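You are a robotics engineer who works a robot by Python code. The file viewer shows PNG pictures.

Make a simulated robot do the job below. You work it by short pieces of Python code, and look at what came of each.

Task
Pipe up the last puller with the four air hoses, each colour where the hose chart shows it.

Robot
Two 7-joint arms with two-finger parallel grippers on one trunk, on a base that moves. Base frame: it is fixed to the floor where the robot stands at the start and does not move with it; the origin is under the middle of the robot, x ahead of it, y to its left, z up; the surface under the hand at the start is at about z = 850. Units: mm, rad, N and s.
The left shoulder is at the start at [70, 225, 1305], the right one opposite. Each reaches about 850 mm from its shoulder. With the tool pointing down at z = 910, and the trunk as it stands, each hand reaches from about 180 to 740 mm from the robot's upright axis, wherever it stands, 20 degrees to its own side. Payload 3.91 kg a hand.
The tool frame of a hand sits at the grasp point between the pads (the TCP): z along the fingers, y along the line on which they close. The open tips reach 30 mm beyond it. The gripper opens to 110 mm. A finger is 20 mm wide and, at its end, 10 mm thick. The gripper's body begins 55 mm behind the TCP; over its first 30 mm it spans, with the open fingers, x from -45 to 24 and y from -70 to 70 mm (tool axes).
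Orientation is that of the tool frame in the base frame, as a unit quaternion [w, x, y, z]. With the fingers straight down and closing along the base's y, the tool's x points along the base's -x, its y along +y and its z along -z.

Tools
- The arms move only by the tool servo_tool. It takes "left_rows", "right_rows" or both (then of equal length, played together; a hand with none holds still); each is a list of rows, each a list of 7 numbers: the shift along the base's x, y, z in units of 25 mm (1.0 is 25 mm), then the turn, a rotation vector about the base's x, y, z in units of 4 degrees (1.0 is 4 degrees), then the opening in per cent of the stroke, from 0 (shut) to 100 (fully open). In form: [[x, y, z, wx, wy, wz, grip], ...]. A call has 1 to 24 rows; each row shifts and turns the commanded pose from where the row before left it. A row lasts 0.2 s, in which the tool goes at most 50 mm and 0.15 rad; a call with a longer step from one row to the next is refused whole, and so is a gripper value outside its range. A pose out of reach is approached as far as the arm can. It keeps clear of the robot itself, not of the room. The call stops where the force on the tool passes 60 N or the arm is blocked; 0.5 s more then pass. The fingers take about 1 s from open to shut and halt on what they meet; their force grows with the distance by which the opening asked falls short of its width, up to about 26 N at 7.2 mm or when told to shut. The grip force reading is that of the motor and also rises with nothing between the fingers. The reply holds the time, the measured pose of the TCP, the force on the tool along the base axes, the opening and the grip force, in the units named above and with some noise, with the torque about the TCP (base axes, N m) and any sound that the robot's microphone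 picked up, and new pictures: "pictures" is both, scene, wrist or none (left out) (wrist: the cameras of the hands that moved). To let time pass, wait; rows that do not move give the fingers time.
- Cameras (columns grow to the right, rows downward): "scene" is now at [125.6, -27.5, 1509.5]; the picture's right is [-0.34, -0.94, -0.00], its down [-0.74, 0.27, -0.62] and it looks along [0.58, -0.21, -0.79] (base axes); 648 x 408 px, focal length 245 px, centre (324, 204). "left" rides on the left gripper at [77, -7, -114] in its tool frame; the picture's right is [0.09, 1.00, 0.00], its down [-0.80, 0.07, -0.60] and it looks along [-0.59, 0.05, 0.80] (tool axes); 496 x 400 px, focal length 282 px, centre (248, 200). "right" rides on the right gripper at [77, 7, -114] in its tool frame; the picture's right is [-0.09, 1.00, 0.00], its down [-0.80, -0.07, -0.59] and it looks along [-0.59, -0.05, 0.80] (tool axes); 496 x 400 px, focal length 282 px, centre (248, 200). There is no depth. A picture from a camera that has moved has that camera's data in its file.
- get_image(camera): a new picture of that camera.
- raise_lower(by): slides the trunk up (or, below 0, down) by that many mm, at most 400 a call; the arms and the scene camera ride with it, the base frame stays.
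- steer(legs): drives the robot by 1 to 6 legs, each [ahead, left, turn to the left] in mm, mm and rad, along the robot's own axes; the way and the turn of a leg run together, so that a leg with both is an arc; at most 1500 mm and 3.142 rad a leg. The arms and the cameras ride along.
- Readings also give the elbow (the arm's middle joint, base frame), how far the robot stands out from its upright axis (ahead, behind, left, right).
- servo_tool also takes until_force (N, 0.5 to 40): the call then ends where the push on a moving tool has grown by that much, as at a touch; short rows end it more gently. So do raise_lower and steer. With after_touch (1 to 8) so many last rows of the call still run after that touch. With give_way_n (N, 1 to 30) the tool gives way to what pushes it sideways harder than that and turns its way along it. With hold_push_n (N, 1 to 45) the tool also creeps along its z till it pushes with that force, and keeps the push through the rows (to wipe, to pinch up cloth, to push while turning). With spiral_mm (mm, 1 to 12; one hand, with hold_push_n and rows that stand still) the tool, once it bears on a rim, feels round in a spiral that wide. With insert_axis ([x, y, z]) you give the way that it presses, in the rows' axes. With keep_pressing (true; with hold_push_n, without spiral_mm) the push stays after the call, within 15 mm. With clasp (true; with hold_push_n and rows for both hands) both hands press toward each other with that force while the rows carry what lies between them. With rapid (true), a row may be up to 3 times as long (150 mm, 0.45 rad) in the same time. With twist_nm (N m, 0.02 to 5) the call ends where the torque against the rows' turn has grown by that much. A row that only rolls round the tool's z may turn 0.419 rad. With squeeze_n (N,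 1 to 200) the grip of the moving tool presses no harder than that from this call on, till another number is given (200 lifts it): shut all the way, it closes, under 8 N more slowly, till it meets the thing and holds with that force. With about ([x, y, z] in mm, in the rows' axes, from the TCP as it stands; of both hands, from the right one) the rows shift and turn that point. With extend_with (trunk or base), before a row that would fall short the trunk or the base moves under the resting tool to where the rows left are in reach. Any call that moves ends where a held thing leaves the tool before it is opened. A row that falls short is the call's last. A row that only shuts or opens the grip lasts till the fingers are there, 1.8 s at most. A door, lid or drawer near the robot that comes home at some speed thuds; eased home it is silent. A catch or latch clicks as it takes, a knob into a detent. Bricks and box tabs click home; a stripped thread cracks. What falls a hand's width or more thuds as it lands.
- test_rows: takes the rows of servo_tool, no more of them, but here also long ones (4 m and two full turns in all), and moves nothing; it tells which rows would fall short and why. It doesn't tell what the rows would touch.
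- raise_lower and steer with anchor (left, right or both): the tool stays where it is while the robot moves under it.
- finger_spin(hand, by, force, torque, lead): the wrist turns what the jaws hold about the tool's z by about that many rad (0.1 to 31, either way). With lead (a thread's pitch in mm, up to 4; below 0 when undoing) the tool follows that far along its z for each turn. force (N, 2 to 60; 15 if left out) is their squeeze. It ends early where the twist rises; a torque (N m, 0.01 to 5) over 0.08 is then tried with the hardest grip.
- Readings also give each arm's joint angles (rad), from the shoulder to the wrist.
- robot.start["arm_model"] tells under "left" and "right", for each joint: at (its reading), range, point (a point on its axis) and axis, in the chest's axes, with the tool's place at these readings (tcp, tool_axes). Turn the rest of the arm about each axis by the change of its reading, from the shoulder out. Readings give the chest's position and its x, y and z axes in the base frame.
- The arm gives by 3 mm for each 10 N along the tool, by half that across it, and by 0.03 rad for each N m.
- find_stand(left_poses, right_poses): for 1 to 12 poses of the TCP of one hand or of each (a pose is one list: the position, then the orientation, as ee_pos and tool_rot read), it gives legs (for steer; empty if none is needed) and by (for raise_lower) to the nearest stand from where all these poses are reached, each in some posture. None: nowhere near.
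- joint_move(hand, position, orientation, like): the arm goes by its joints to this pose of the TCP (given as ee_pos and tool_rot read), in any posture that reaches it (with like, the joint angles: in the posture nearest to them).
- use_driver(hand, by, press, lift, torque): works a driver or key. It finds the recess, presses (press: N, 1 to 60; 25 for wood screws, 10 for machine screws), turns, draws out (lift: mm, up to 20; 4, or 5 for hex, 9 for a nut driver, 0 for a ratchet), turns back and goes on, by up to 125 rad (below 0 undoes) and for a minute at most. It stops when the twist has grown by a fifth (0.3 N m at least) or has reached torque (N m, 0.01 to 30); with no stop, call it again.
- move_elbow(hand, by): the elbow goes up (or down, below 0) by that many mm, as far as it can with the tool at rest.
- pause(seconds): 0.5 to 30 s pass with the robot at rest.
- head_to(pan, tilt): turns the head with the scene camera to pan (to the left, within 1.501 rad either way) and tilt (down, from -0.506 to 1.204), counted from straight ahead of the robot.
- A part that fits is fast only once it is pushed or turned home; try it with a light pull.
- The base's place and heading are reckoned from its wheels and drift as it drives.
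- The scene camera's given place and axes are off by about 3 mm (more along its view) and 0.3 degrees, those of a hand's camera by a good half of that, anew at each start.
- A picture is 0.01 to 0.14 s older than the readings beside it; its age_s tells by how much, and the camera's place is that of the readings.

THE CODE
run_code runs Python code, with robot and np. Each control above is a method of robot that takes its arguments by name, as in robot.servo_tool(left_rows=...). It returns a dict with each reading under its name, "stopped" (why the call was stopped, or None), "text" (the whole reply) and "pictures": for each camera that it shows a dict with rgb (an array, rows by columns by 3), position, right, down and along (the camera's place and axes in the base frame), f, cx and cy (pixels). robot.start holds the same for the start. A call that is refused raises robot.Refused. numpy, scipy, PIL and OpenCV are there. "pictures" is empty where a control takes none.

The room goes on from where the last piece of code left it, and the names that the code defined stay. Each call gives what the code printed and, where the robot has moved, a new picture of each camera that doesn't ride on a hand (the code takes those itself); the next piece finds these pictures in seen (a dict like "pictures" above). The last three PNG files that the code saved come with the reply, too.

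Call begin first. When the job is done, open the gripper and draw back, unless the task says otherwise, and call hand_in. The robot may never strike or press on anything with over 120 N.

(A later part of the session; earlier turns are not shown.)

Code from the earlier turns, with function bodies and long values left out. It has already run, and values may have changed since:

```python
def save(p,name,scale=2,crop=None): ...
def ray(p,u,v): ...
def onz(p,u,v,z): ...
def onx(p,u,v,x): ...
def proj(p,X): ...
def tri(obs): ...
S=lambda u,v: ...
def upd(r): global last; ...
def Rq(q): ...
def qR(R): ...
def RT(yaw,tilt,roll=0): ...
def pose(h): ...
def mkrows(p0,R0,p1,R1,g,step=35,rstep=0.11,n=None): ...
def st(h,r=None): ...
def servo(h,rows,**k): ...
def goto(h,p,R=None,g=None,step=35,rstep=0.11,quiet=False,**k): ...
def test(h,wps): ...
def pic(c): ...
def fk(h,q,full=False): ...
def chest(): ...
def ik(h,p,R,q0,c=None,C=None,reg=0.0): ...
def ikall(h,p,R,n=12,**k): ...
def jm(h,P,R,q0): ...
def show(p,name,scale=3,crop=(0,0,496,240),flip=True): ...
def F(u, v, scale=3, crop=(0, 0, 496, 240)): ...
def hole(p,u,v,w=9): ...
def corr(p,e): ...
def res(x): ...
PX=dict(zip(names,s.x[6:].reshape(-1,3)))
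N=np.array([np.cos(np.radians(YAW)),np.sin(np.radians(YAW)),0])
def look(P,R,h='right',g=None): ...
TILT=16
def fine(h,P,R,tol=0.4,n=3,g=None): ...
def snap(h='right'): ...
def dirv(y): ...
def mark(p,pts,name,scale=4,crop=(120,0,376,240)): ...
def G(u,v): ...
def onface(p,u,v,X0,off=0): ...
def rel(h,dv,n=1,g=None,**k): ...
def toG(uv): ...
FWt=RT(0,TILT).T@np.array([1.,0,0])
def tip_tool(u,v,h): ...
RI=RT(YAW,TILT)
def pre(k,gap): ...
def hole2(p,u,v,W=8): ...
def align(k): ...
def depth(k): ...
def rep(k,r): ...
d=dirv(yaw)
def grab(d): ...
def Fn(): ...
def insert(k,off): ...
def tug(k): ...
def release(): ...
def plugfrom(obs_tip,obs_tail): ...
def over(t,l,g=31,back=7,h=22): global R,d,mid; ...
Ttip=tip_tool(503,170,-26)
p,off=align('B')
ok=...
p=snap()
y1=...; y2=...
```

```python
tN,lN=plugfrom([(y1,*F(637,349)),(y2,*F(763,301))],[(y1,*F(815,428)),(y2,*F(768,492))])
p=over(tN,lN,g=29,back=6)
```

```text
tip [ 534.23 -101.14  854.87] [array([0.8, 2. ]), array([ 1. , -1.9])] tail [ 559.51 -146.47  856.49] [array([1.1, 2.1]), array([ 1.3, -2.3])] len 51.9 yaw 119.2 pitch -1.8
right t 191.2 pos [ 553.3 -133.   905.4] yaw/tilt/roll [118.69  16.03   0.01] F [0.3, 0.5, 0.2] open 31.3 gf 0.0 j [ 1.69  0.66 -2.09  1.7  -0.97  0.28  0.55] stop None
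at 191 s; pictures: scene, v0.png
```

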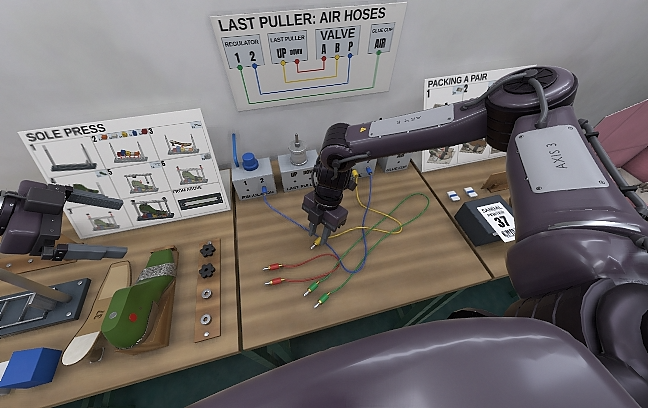

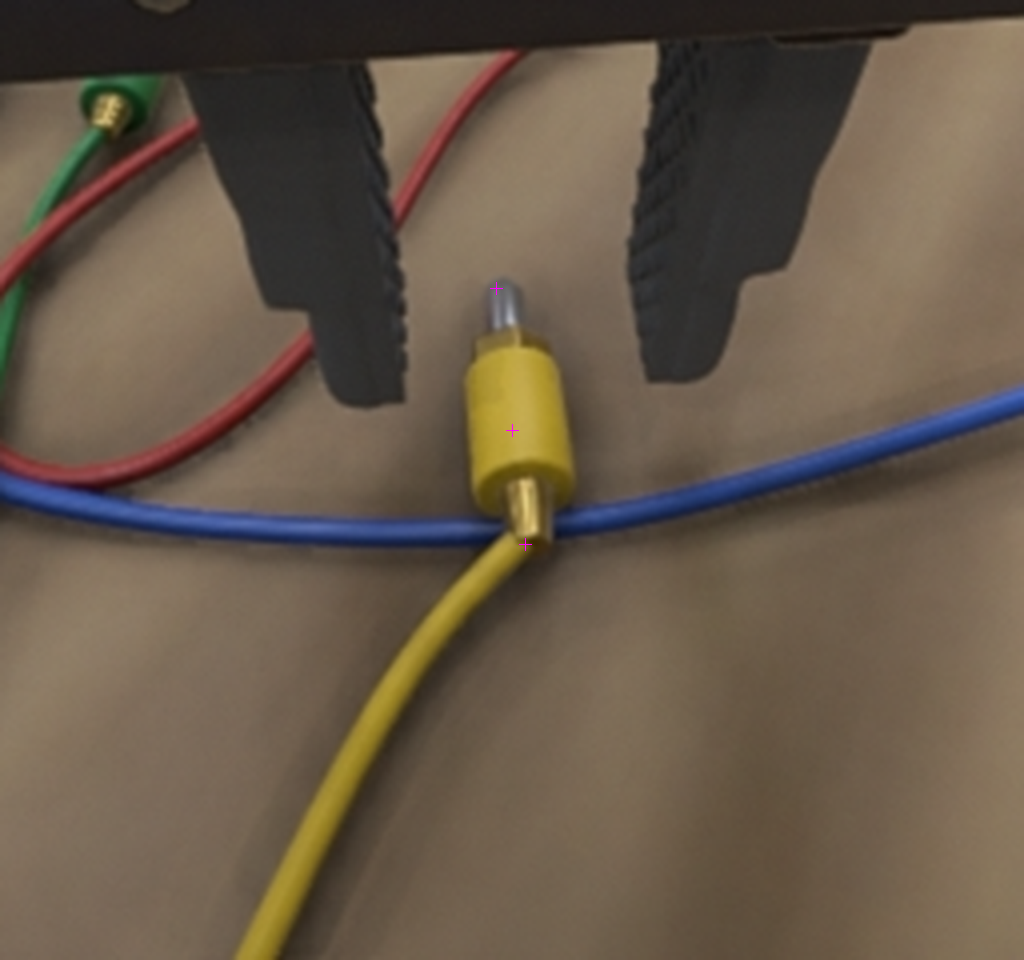

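```python
g1,g2=grab(d)
```

```text
right t 193.8 pos [ 551.6 -131.5  882. ] yaw/tilt/roll [118.77  15.98   0.1 ] F [0.1, 0.3, 0.8] open 31.3 gf 0.5 j [ 1.64  0.64 -2.1   1.66 -0.94  0.26  0.53] stop stopped in row 7 (right hand): the force on the tool changed by as much as was asked; the commanded pose now lies on the row's line, as far along as the tool got
right t 195.2 pos [ 552.  -131.5  882. ] yaw/tilt/roll [118.69  16.03   0.01] F [-0.8, -0.4, 2.0] open 13.9 gf 25.6 j [ 1.64  0.64 -2.1   1.66 -0.94  0.26  0.53] stop None
right t 196.9 pos [ 555.3 -138.4  927.1] yaw/tilt/roll [118.77  15.98   0.1 ] F [-0.7, 0.6, -0.5] open 13.9 gf 25.6 j [ 1.73  0.68 -2.06  1.72 -1.03  0.3   0.54] stop None
at 197 s; pictures: scene, v1.png, v2.png
```

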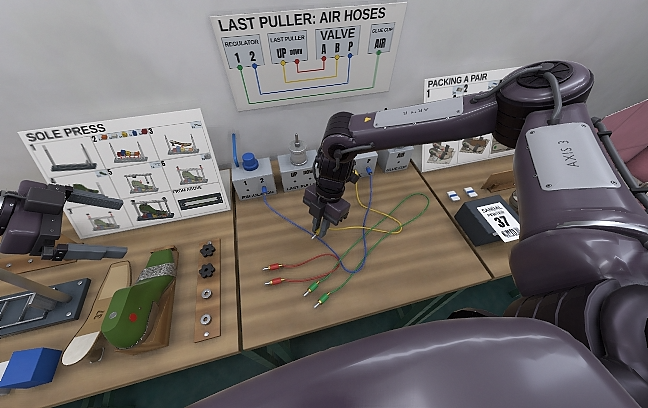

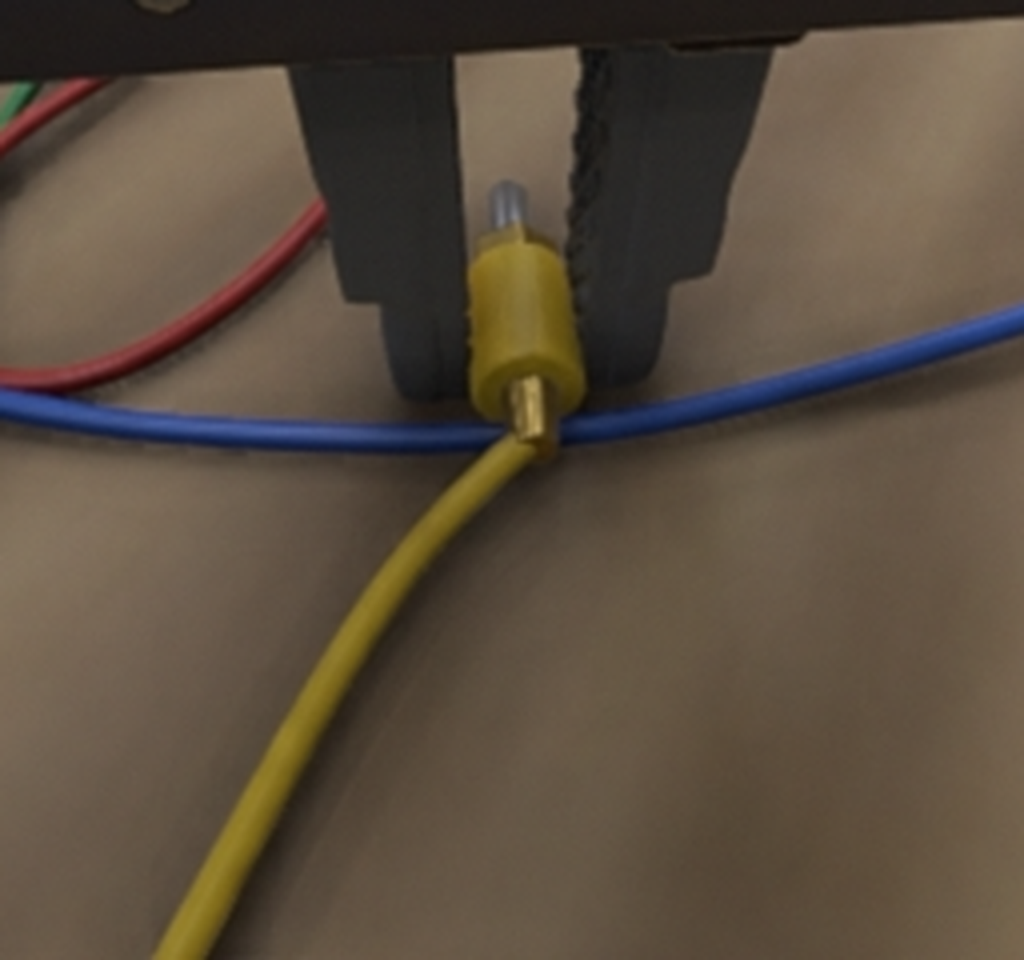

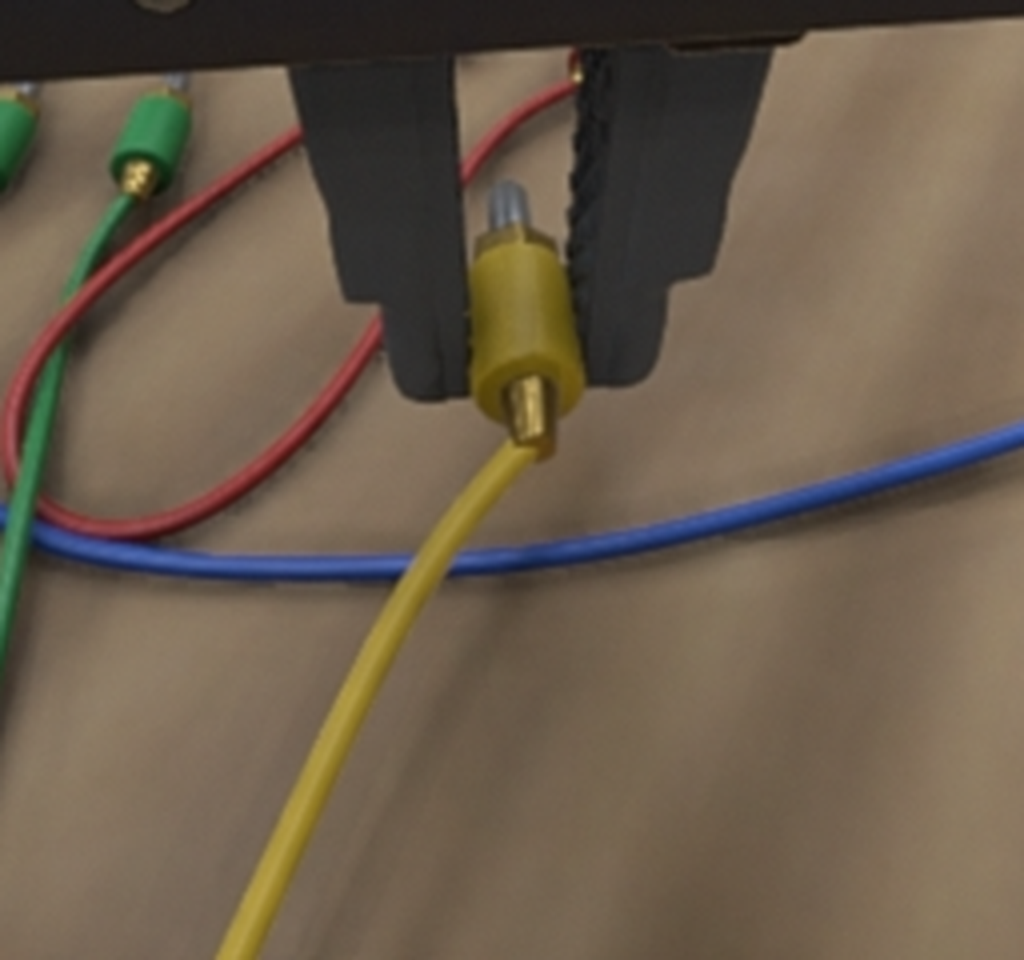

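```python
Ttip=tip_tool(507,186,-26); print(Ttip@FWt)
goto('right',[620,-175,940],RT(50,TILT),step=12,rstep=0.07,until_force=6)
goto('right',pre('UP',30),RI,step=12,rstep=0.06,until_force=6); fine('right',pre('UP',14),RI,tol=1,n=2); st('right')
p,off=align('UP'); mark(p,[PX['UP']],'v0.png')
```

```text
35.935708028304965
right t 201.0 pos [ 620.2 -175.7  939.1] yaw/tilt/roll [50.35 15.85 -0.08] F [0.3, 1.0, -0.6] open 13.7 gf 25.7 j [ 1.65  0.82 -1.91  1.72 -1.    0.    1.59] stop None
right t 205.5 pos [ 698.5 -115.7  920.4] yaw/tilt/roll [-5.35 16.11  0.18] F [0.0, 0.8, -0.3] open 13.7 gf 26.1 j [ 1.52  0.41 -1.79  1.31 -1.16 -0.22  2.55] stop None
right t 207.6 pos [ 714.7 -120.2  919.9] yaw/tilt/roll [-5.1  16.11  0.03] F [-0.1, 0.6, 0.1] open 13.7 gf 25.7 j [ 1.52  0.38 -1.79  1.23 -1.16 -0.2   2.5 ] stop None
hole G [494.35 142.09] area 77.6 gap 12.7 left 1.15 up -0.61
at 208 s; pictures: scene, v0.png
```

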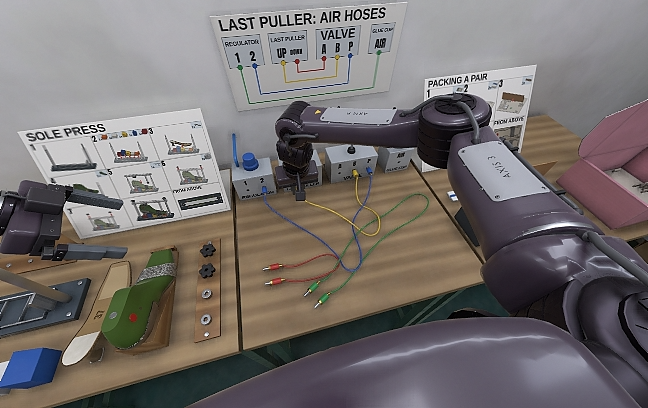

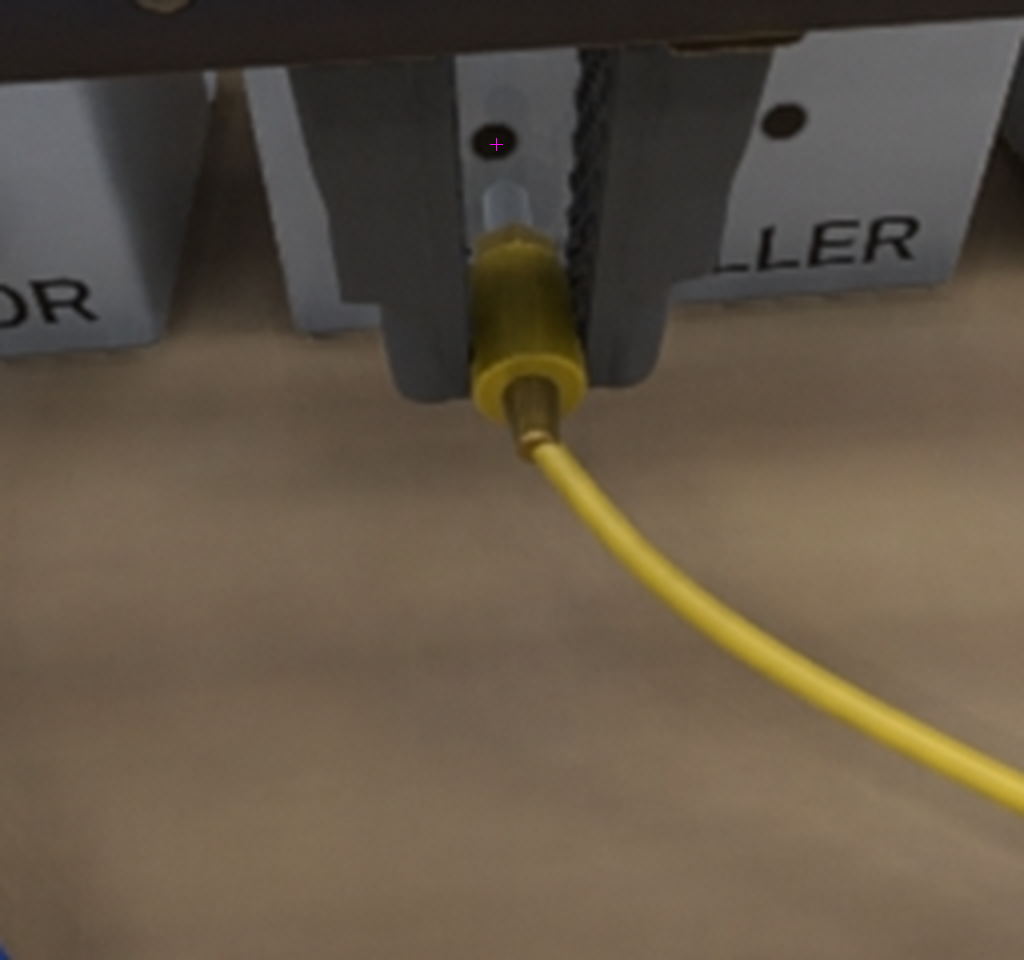

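```python
ok=insert('UP',off)
if ok: ok=tug('UP')
p=snap(); mark(p,[],'v0.png')
```

```text
hole G [497.33 160.8 ] area 81.6 gap 7.2 left 1.04 up -0.35
depth -4.6 left -0.5 up 0.2 | Fn -0.6 Fl -0.8 Fz -0.6 M [0.0, 0.0, -0.01] open 13.7  []
depth -3.2 left -1.0 up 1.3 | Fn 0.8 Fl -1.3 Fz 0.2 M [-0.01, 0.0, 0.0] open 13.7  []
depth 0.1 left -2.4 up 0.7 | Fn 0.4 Fl 0.2 Fz 0.1 M [-0.03, 0.02, -0.01] open 13.7  []
depth 4.6 left -1.1 up -0.0 | Fn -1.0 Fl 0.0 Fz 0.1 M [0.01, -0.03, 0.0] open 13.7  []
depth 4.9 left -0.8 up -0.5 | Fn -3.3 Fl 0.4 Fz -1.1 M [0.01, 0.11, 0.03] open 13.7  []
depth 9.5 left -1.1 up 0.2 | Fn -2.9 Fl 0.5 Fz -0.8 M [0.02, 0.09, 0.01] open 13.7  []
depth 10.0 left -1.1 up 0.1 | Fn -5.8 Fl 0.4 Fz -0.3 M [0.03, 0.11, 0.04] open 13.7  []
depth 10.4 left -0.3 up -0.2 | Fn -6.2 Fl 1.6 Fz 2.3 M [0.03, 0.1, 0.05] open 13.7  []
depth 11.2 left 0.1 up -0.1 | Fn -9.0 Fl -0.2 Fz 1.7 M [-0.01, 0.16, 0.01] open 13.7  []
depth 12.6 left -1.4 up -1.4 | Fn -10.6 Fl 0.1 Fz 0.4 M [0.03, 0.26, 0.06] open 13.7  []
depth 15.7 left -2.2 up 0.5 | Fn -9.4 Fl -1.5 Fz 2.1 M [-0.05, 0.16, 0.0] open 13.7  []
depth 16.7 left -1.3 up 0.2 | Fn -8.5 Fl -2.3 Fz 2.9 M [-0.07, 0.12, -0.06] open 13.7  ['heard: snap']
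depth 16.8 left -1.2 up 0.2 | Fn -11.4 Fl -1.4 Fz 2.2 M [0.01, 0.16, -0.03] open 13.7  []
snap True
depth 16.8 left -1.3 up 0.4 | Fn 5.5 Fl -0.2 Fz -1.2 M [0.01, -0.1, 0.02] open 13.7  []
depth 16.7 left -1.2 up 0.3 | Fn -2.4 Fl -0.0 Fz 0.3 M [0.01, 0.05, -0.02] open 13.7  []
holds True
at 225 s; pictures: scene, v0.png
```

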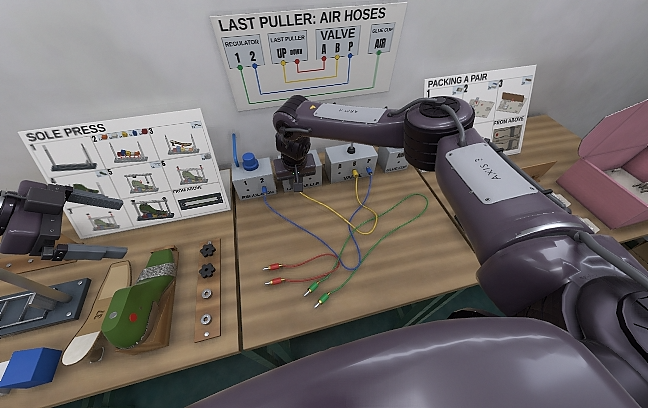

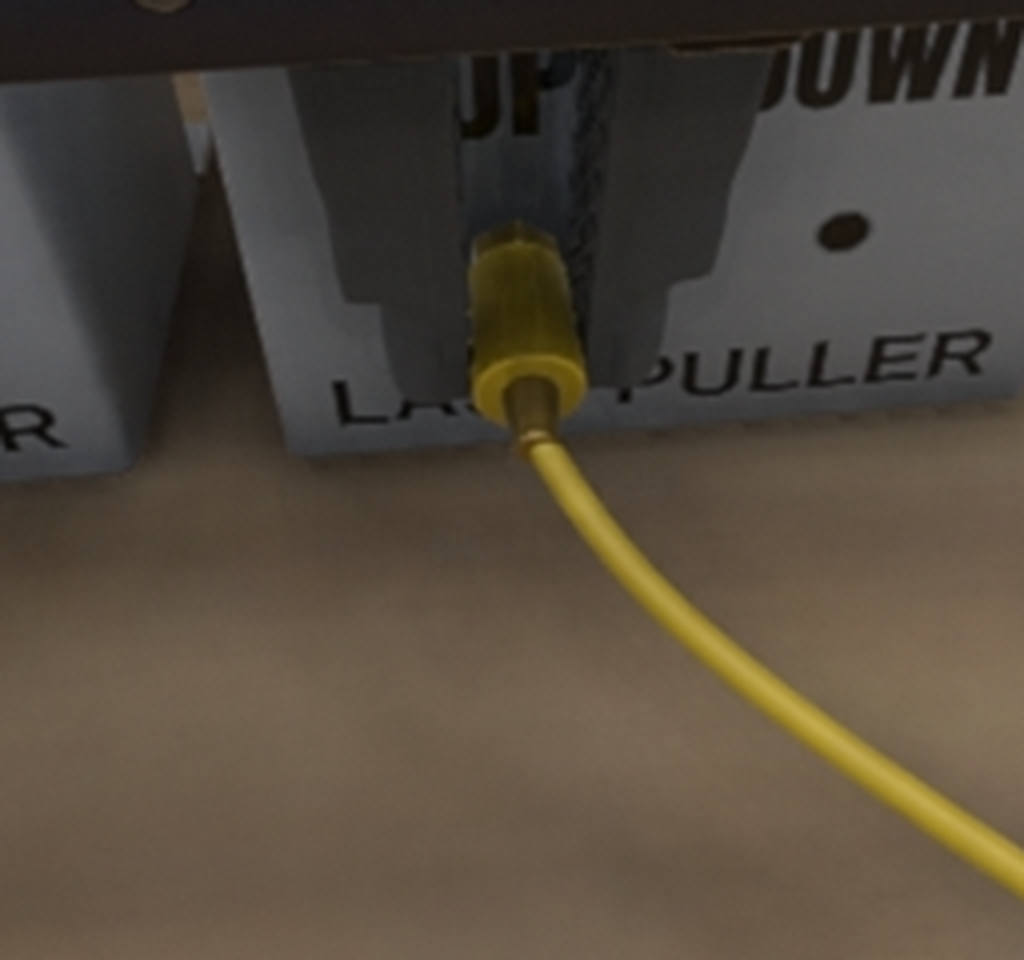

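```python
rel('right',[0,0,0],1,g=22); rel('right',-4*N,2); rel('right',[0,0,0],1,g=0); r=upd(robot.pause(seconds=0.5)); rep('UP',r)
for i in range(8):
    r=rel('right',1.5*N,3); rep('UP',r)
    if Fn()<-11: break
for i in range(8):
    r=rel('right',-1.5*N,2)
    if Fn()>-3.5: break
rep('UP',r)
release()
goto('right',[600,-200,1020],RT(10,10),g=100)
o1=look([500,-250,1040],RT(0,5)); show(o1,'v0.png'); st('right')
r1=look([490,-20,960],RT(90,8),g=100); show(r1,'v1.png'); st('right')
r2=look([485,0,960],RT(30,8)); show(r2,'v2.png'); st('right')
```

```text
depth 12.3 left 0.6 up -0.8 | Fn 0.3 Fl -0.8 Fz -0.2 M [0.01, 0.02, 0.01] open 13.8  []
depth 12.3 left 0.6 up -0.9 | Fn -1.9 Fl -0.8 Fz 0.7 M [-0.02, 0.04, -0.03] open 13.8  []
depth 12.3 left 0.6 up -0.9 | Fn -7.4 Fl -1.1 Fz 0.7 M [-0.06, 0.1, -0.07] open 13.8  []
depth 12.3 left 0.6 up -1.0 | Fn -9.0 Fl -1.4 Fz 1.6 M [-0.05, 0.1, -0.04] open 13.8  []
depth 12.4 left 0.6 up -0.9 | Fn -13.0 Fl -3.9 Fz 3.1 M [-0.08, 0.16, -0.06] open 13.8  []
depth 12.4 left 0.5 up -0.8 | Fn -1.4 Fl -2.8 Fz -0.5 M [-0.07, 0.06, -0.05] open 13.8  []
right t 235.6 pos [ 730.6 -119.9  964.9] yaw/tilt/roll [-4.9  16.22  0.23] F [-1.0, 0.3, -0.2] open 31.5 gf 0.1 j [ 1.61  0.37 -1.79  1.2  -1.21 -0.12  2.49] stop None
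right t 237.1 pos [ 599.7 -200.1 1018.8] yaw/tilt/roll [10.03  9.9  -0.06] F [0.6, -0.8, 0.3] open 110.0 gf 0.1 j [ 1.87  0.82 -1.92  1.85 -1.28  0.03  2.42] stop None
right t 239.2 pos [ 500.5 -251.9 1041.6] yaw/tilt/roll [0.11 5.39 0.11] F [-0.3, 0.1, -0.3] open 110.0 gf 0.0 j [ 2.16  1.07 -2.12  2.2  -1.35  0.13  2.65] stop None
right t 243.4 pos [487.1 -18.7 959. ] yaw/tilt/roll [89.74  7.62  0.18] F [0.4, -1.5, 0.6] open 110.0 gf 0.1 j [ 1.89  0.34 -2.07  1.97 -0.96  0.13  1.61] stop None
right t 246.4 pos [486.6   3.6 960.3] yaw/tilt/roll [29.99  7.75 -0.3 ] F [-0.2, -0.2, -0.6] open 110.0 gf 0.1 j [ 1.8   0.26 -1.94  1.96 -1.16 -0.04  2.73] stop None
at 246 s; pictures: scene, v0.png, v1.png, v2.png
```

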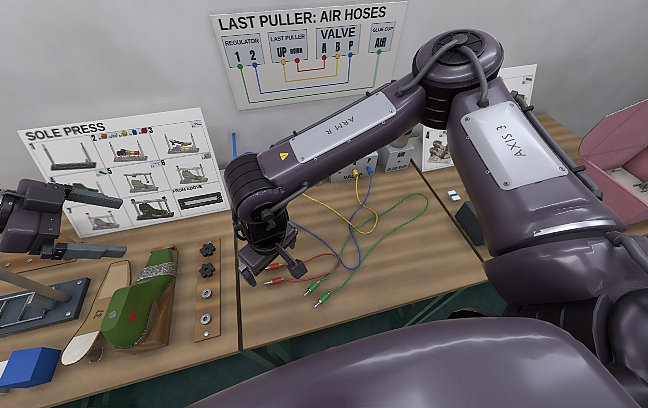

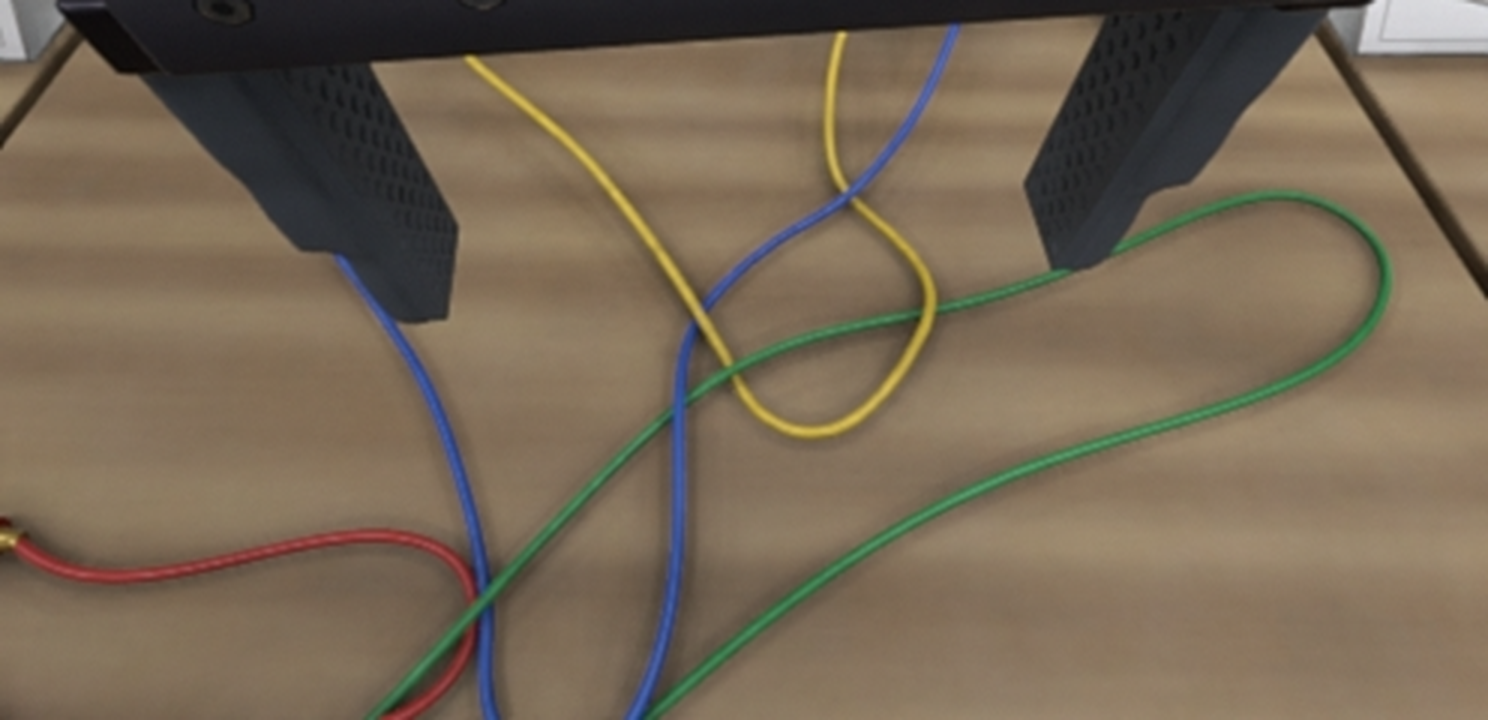

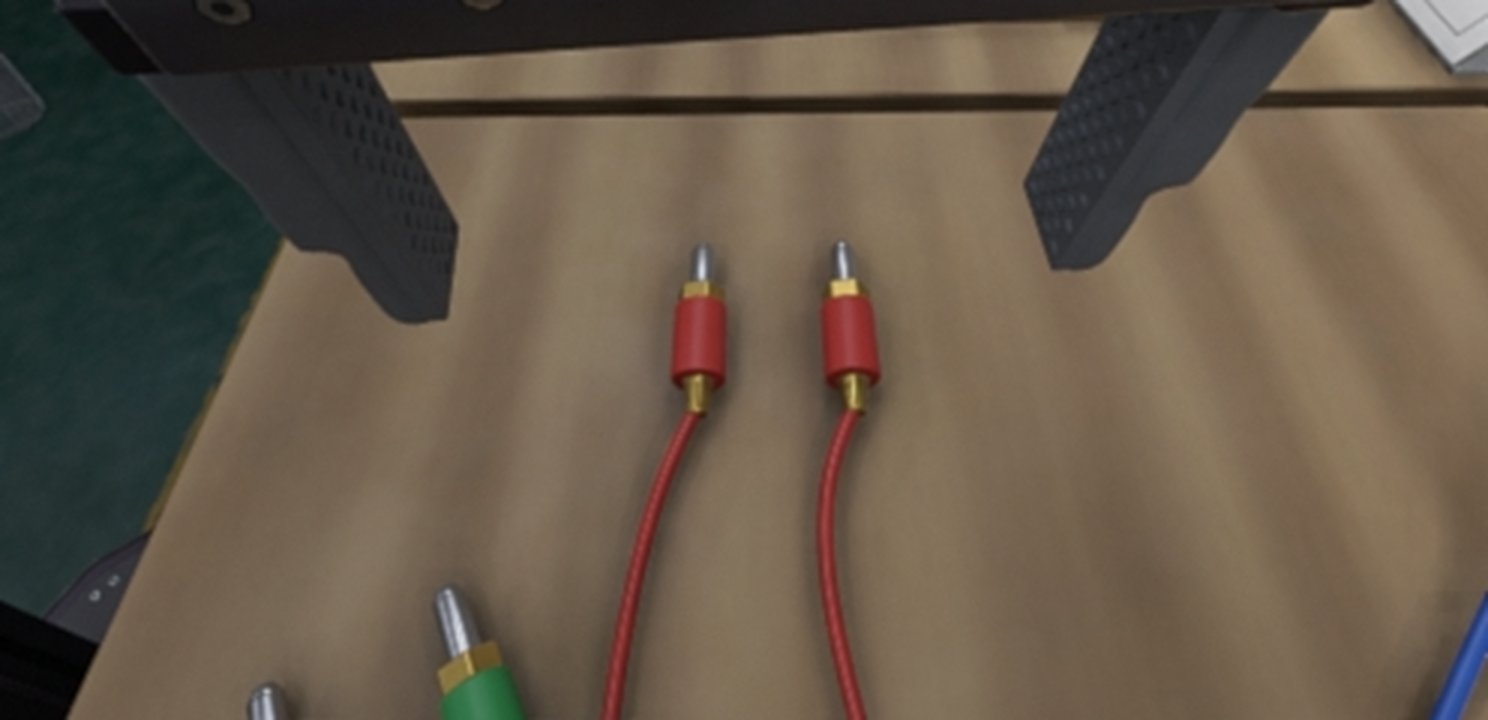

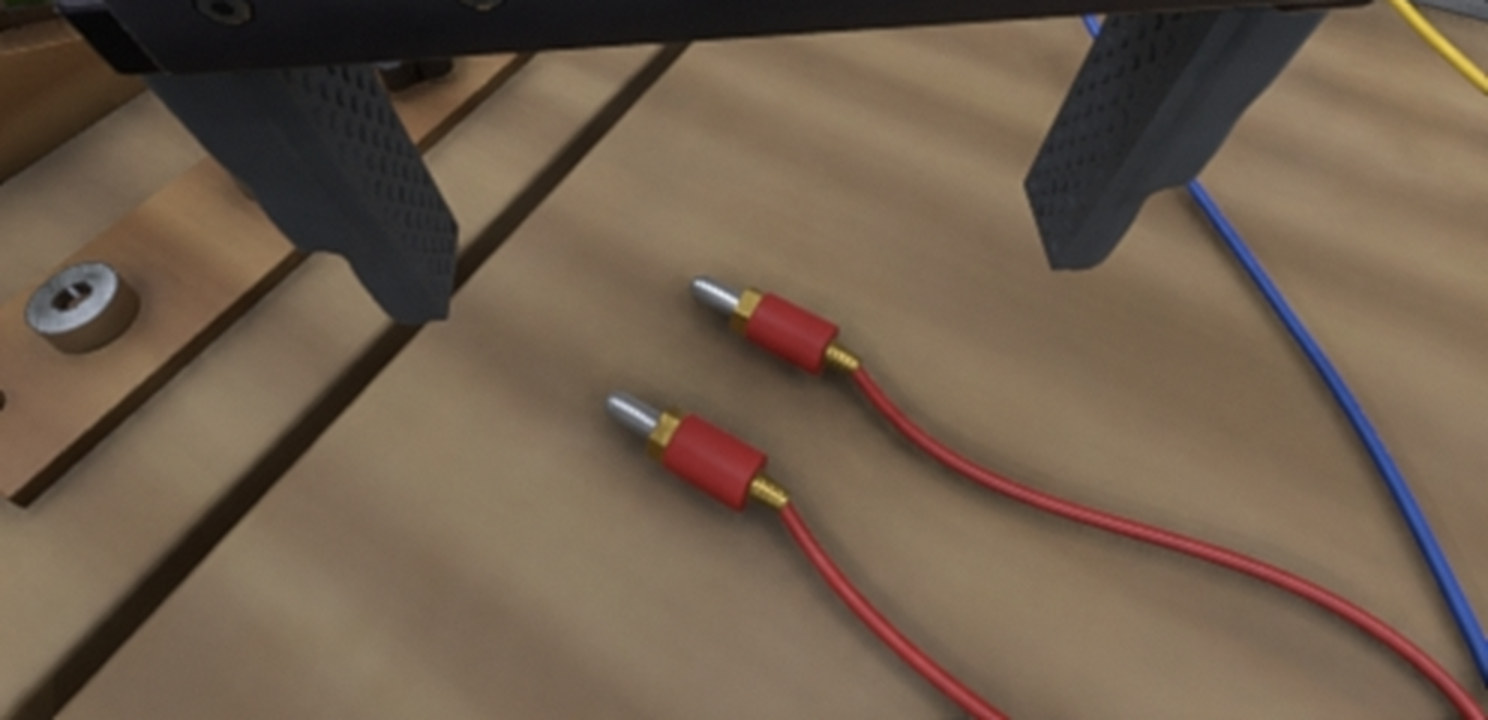

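```python
tF,lF=plugfrom([(r1,*F(841,241)),(r2,*F(694,284))],[(r1,*F(855,411)),(r2,*F(858,366))])
tN,lN=plugfrom([(r1,*F(703,245)),(r2,*F(608,400))],[(r1,*F(696,411)),(r2,*F(787,501))])
p=over(tF,lF,g=29,back=7.5)
```

```text
tip [519.49  35.85 857.33] [array([ 0.7, -1.3]), array([0.4, 1.5])] tail [514.47 -15.54 857.48] [array([ 0.5, -0.8]), array([0.4, 0.9])] len 51.6 yaw 84.4 pitch -0.2
tip [479.24  39.93 856.12] [array([ 0.5, -0.7]), array([0.3, 1. ])] tail [474.53 -12.11 858.54] [array([ 0.6, -0.8]), array([0.4, 1.1])] len 52.3 yaw 84.8 pitch -2.6
right t 251.2 pos [515.5  -2.3 903.8] yaw/tilt/roll [83.95 16.04 -0.05] F [-0.3, -0.5, 0.1] open 31.7 gf 0.0 j [ 1.74  0.37 -2.15  1.85 -0.75  0.02  1.55] stop None
at 251 s; pictures: scene, v0.png
```

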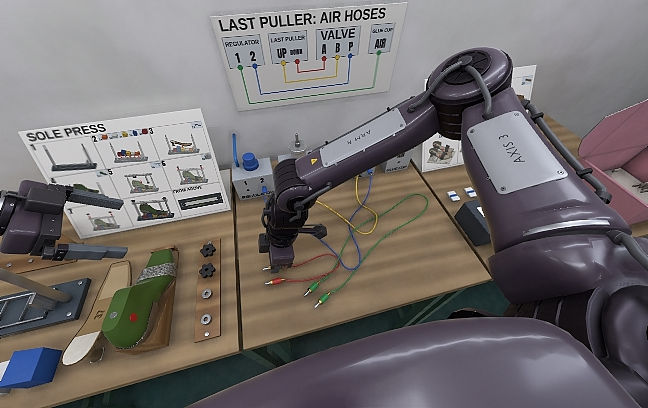

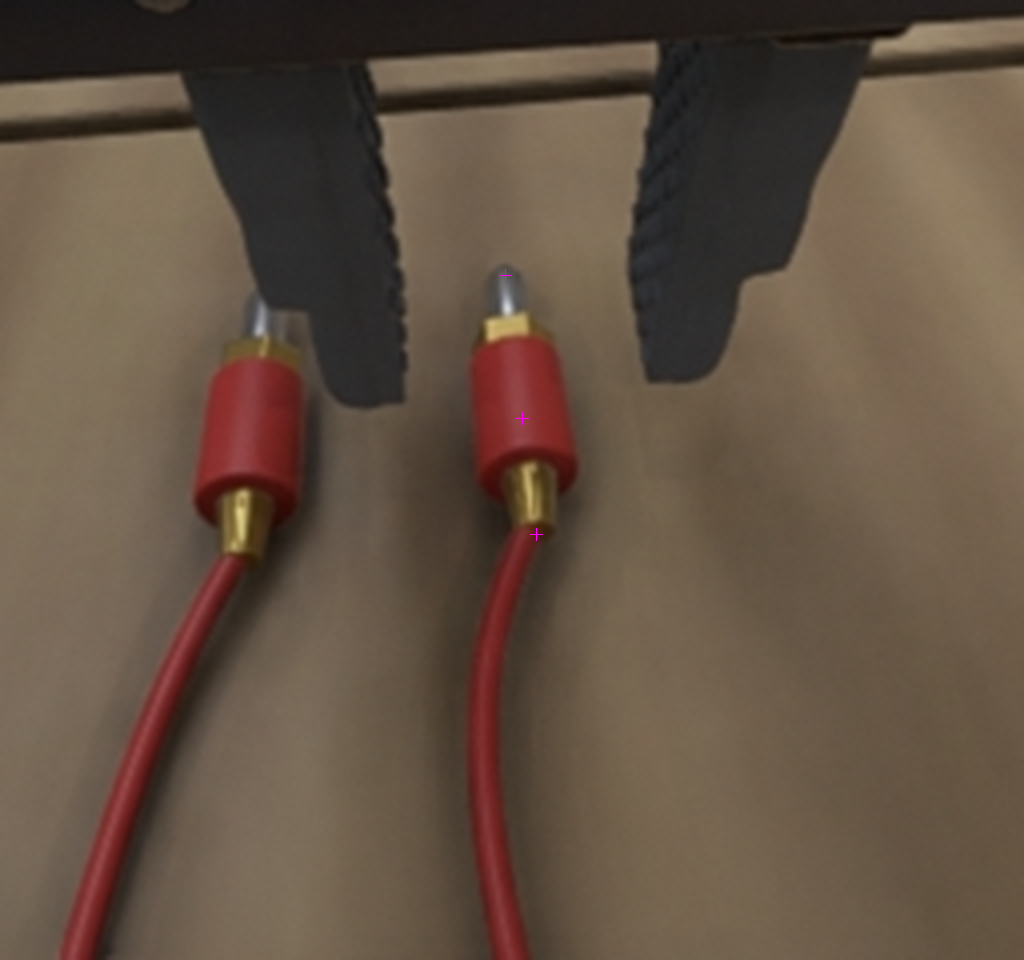

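```python
g1,g2=grab(d)
```

```text
right t 254.5 pos [516.4  -3.2 882.3] yaw/tilt/roll [83.95 16.04 -0.05] F [-0.5, 0.4, 0.2] open 31.7 gf 0.2 j [ 1.69  0.35 -2.16  1.81 -0.73 -0.01  1.52] stop stopped in row 10 (right hand): the force on the tool changed by as much as was asked; the commanded pose now lies on the row's line, as far along as the tool got
right t 255.7 pos [516.7  -3.  882.4] yaw/tilt/roll [83.95 16.04 -0.05] F [0.5, -0.2, -0.5] open 13.6 gf 25.9 j [ 1.69  0.35 -2.16  1.81 -0.73 -0.01  1.52] stop None
right t 257.5 pos [513.1  -9.6 925.9] yaw/tilt/roll [84.05 16.12 -0.14] F [-0.7, 0.2, -0.4] open 13.6 gf 25.9 j [ 1.78  0.41 -2.1   1.9  -0.81  0.04  1.56] stop None
at 257 s; pictures: scene, v1.png, v2.png
```

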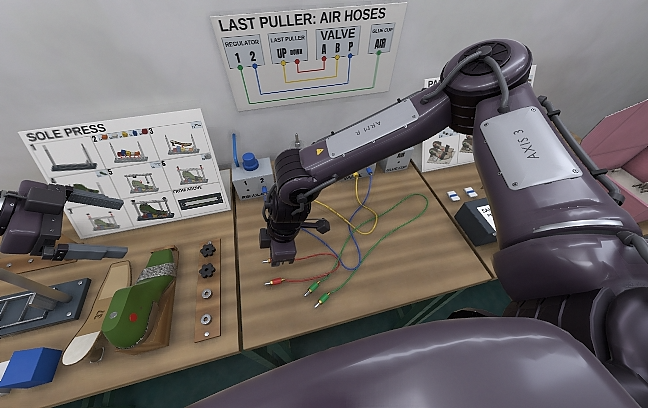

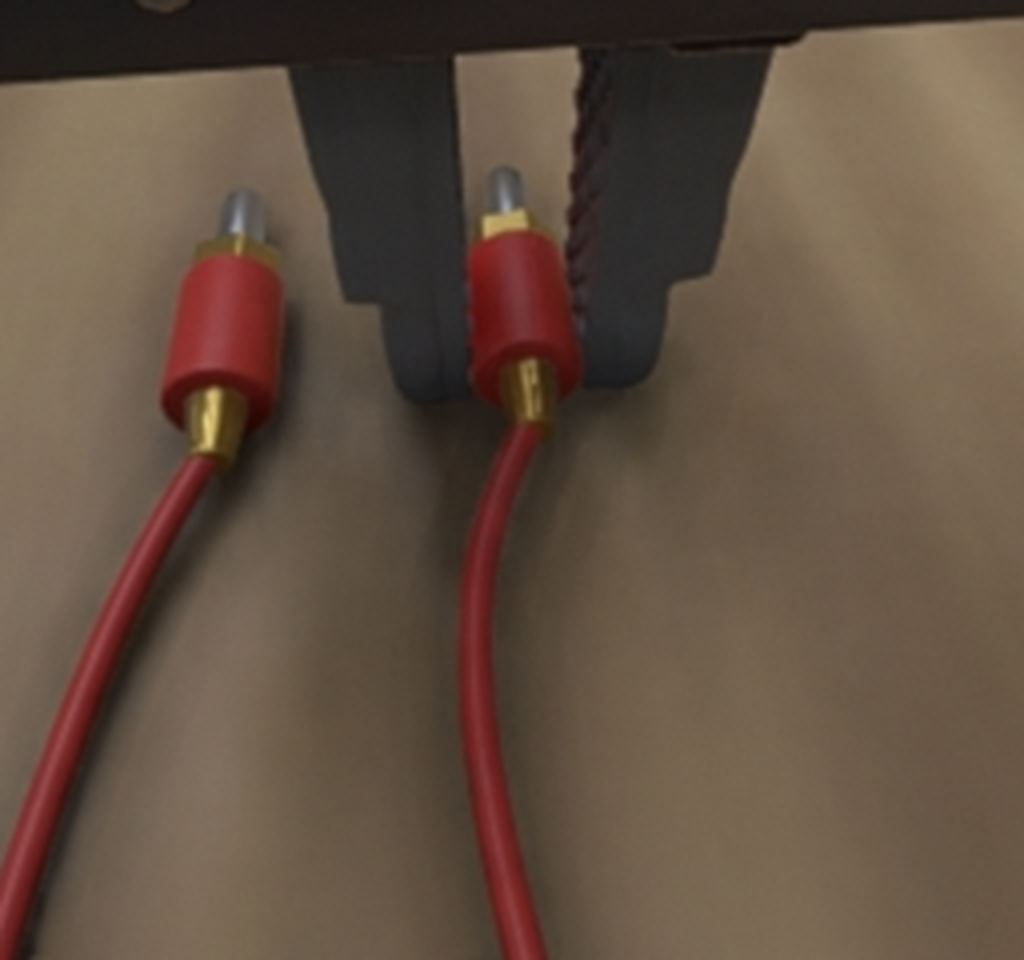

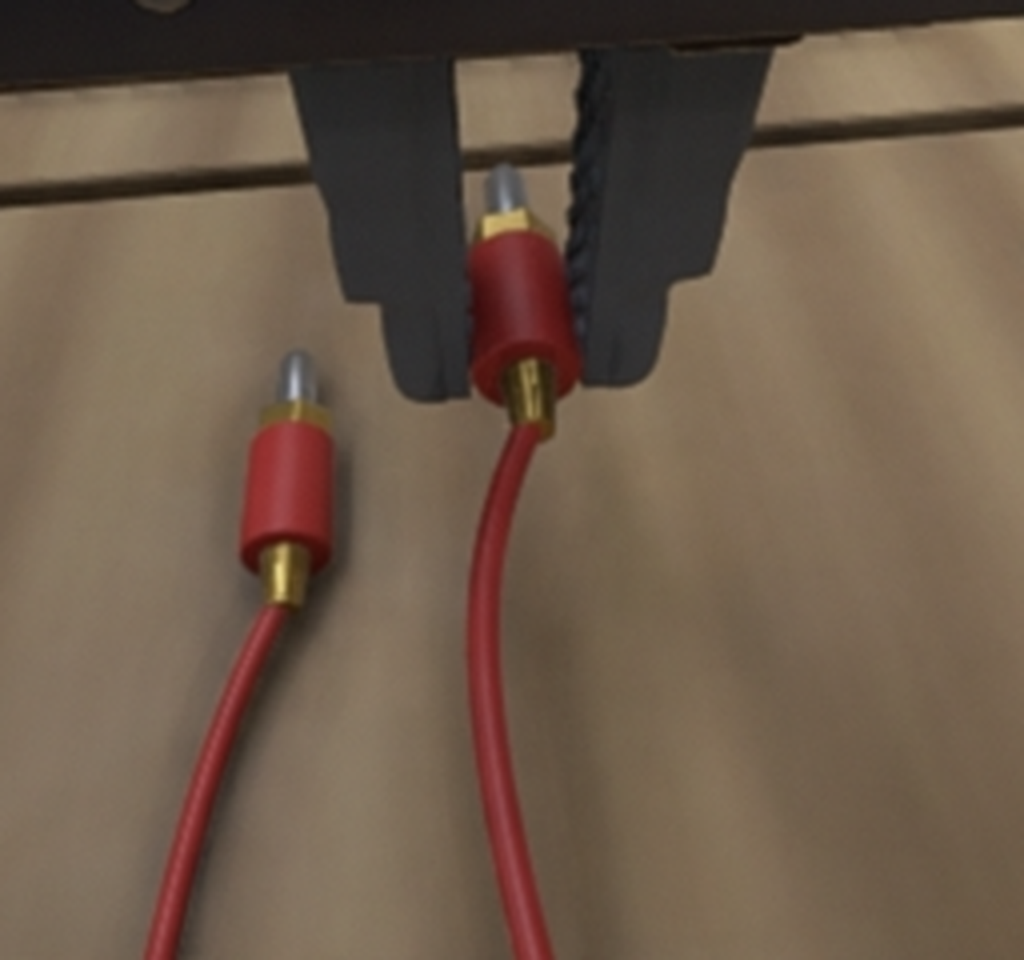

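```python
Ttip=tip_tool(503,172,-26); print(Ttip@FWt)
goto('right',[585,-110,945],RT(35,TILT),step=12,rstep=0.07,until_force=6)
goto('right',[645,-240,940],RI,step=12,rstep=0.07,until_force=6)
goto('right',pre('A',26),RI,step=12,rstep=0.06,until_force=6); fine('right',pre('A',14),RI,tol=1,n=2); st('right')
p,off=align('A'); mark(p,[PX['A']],'v0.png')
```

```text
39.59919980462976
right t 262.9 pos [ 585.6 -109.8  946.2] yaw/tilt/roll [35.3  15.96 -0.25] F [-0.5, -0.4, 0.4] open 13.6 gf 26.1 j [ 1.81  0.64 -2.09  1.89 -0.93 -0.09  2.17] stop None
right t 269.6 pos [ 645.5 -237.3  940.5] yaw/tilt/roll [-5.27 16.21  0.4 ] F [-0.1, -0.3, 1.1] open 13.6 gf 25.9 j [ 1.79  0.79 -2.09  1.7  -1.03 -0.13  2.55] stop None
right t 272.1 pos [ 684.5 -267.5  918.8] yaw/tilt/roll [-5.08 16.   -0.1 ] F [1.0, 0.1, 0.1] open 13.6 gf 26.1 j [ 1.73  0.73 -2.12  1.49 -0.95 -0.06  2.42] stop None
right t 274.5 pos [ 696.3 -267.9  921.6] yaw/tilt/roll [-5.08 16.   -0.1 ] F [-0.3, 0.1, 0.0] open 13.6 gf 26.0 j [ 1.72  0.71 -2.11  1.44 -0.95 -0.04  2.41] stop None
hole G [503.48 126.19] area 74.9 gap 13.3 left -1.1 up -0.57
at 275 s; pictures: scene, v0.png
```

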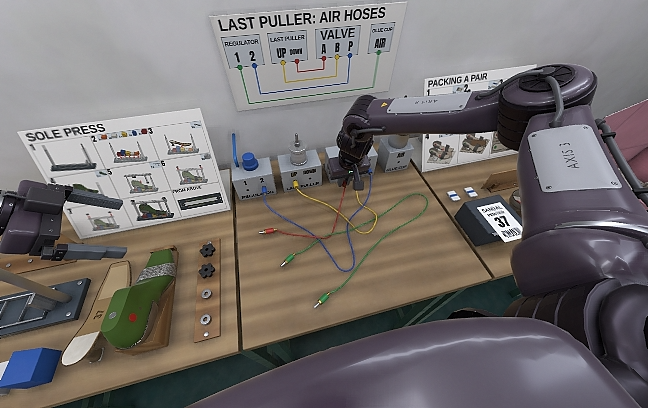

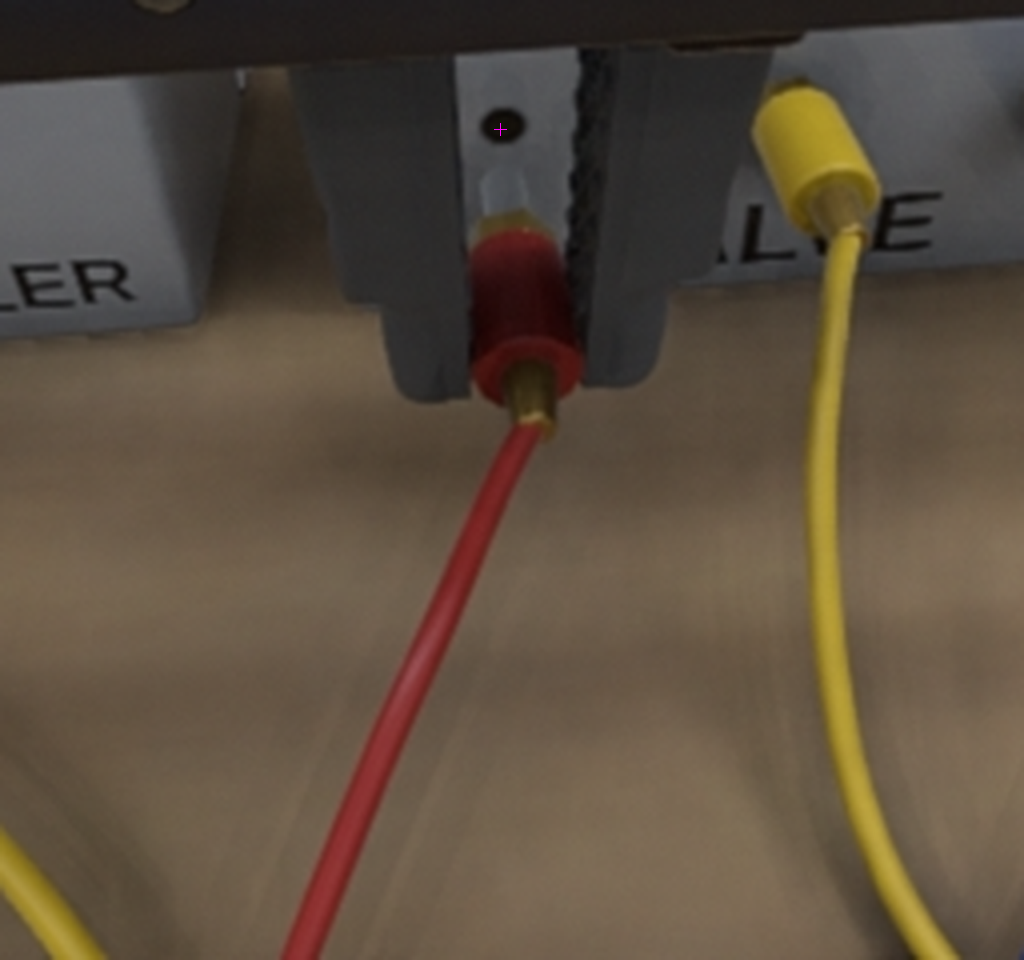

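```python
ok=insert('A',off)
if ok: ok=tug('A')
p=snap(); mark(p,[],'v0.png')
if ok:
    release()
    sc=pic('scene'); c=onz(sc,270,231,856); print(c,onz(sc,289,259,856),onz(sc,324,298,856))
    goto('right',[620,-180,990],RT(20,10),g=100)
    r2=look([c[0]-15,c[1]-15,975],RT(25,8)); show(r2,'v2.png'); st('right')
    r1=look([c[0]-10,c[1]-20,965],RT(90,8)); show(r1,'v1.png'); st('right')
```

```text
hole G [499.14 149.82] area 76.3 gap 7.4 left 0.11 up -1.08
depth -3.7 left -0.4 up 0.3 | Fn 0.1 Fl -0.7 Fz -1.1 M [0.0, 0.0, 0.03] open 13.6  []
depth 0.0 left -2.1 up 0.6 | Fn -0.7 Fl -0.2 Fz -0.1 M [0.02, 0.03, 0.01] open 13.6  []
depth 2.0 left 0.2 up 0.2 | Fn 0.2 Fl -0.6 Fz 0.2 M [0.01, 0.04, 0.02] open 13.6  []
depth 5.3 left -0.8 up -0.8 | Fn -0.3 Fl -0.7 Fz -0.7 M [0.05, 0.06, -0.01] open 13.6  []
depth 8.0 left 0.7 up 0.7 | Fn -3.4 Fl -0.3 Fz -2.1 M [0.03, 0.11, 0.02] open 13.6  []
depth 10.7 left -0.9 up 0.8 | Fn -2.4 Fl 0.2 Fz -1.0 M [0.03, 0.13, 0.04] open 13.6  []
depth 11.6 left -0.2 up 0.1 | Fn -3.2 Fl 1.4 Fz -3.2 M [0.07, 0.23, 0.04] open 13.6  []
depth 11.1 left -1.4 up -2.0 | Fn -4.6 Fl 0.1 Fz -2.6 M [0.03, 0.21, 0.02] open 13.6  []
depth 13.2 left -1.2 up 0.0 | Fn -8.1 Fl 1.0 Fz -1.1 M [0.02, 0.23, -0.05] open 13.6  []
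depth 13.1 left -0.0 up -0.9 | Fn -10.0 Fl 2.0 Fz 0.6 M [0.04, 0.22, 0.03] open 13.6  []
depth 16.2 left -0.0 up 0.2 | Fn -9.4 Fl -0.4 Fz 0.5 M [0.01, 0.16, -0.01] open 13.6  []
depth 16.3 left -0.0 up 0.3 | Fn -9.2 Fl 1.1 Fz -0.4 M [0.06, 0.26, -0.01] open 13.6  []
depth 17.0 left 0.0 up -1.0 | Fn -8.8 Fl -0.1 Fz 0.0 M [0.01, 0.23, -0.03] open 13.6  ['heard: snap']
depth 17.5 left 0.1 up -1.0 | Fn -15.0 Fl -1.1 Fz 0.6 M [0.03, 0.26, -0.01] open 13.6  []
snap True
depth 17.5 left 0.1 up -0.8 | Fn 8.9 Fl -2.4 Fz -3.8 M [-0.07, -0.12, -0.07] open 13.6  []
depth 17.5 left 0.2 up -0.9 | Fn -0.6 Fl -2.3 Fz -1.0 M [0.0, 0.02, -0.07] open 13.6  []
holds True
right t 295.4 pos [ 717.5 -271.9  964.2] yaw/tilt/roll [-5.21 15.89  0.03] F [0.3, -0.3, 0.3] open 31.7 gf 0.0 j [ 1.76  0.69 -2.06  1.37 -1.03  0.02  2.37] stop None
[637.    -6.94 856.  ] [530.91 -36.81 856.  ] [400.37 -91.39 856.  ]
right t 297.1 pos [ 619.3 -178.7  989. ] yaw/tilt/roll [20.01  9.77 -0.09] F [0.0, 0.1, 1.2] open 109.7 gf 0.1 j [ 1.88  0.7  -2.05  1.75 -1.12  0.07  2.26] stop None
right t 299.3 pos [622.  -23.1 976.1] yaw/tilt/roll [24.77  8.26  0.18] F [-0.4, 0.3, 0.2] open 109.7 gf 0.1 j [ 1.79  0.25 -1.97  1.51 -1.14  0.12  2.41] stop None
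right t 303.0 pos [626.6 -23.4 965.9] yaw/tilt/roll [90.06  7.87  0.24] F [0.0, -0.1, -0.6] open 109.7 gf 0.1 j [ 1.86  0.2  -2.16  1.44 -0.93  0.39  1.29] stop None
at 303 s; pictures: scene, v0.png, v2.png, v1.png
```

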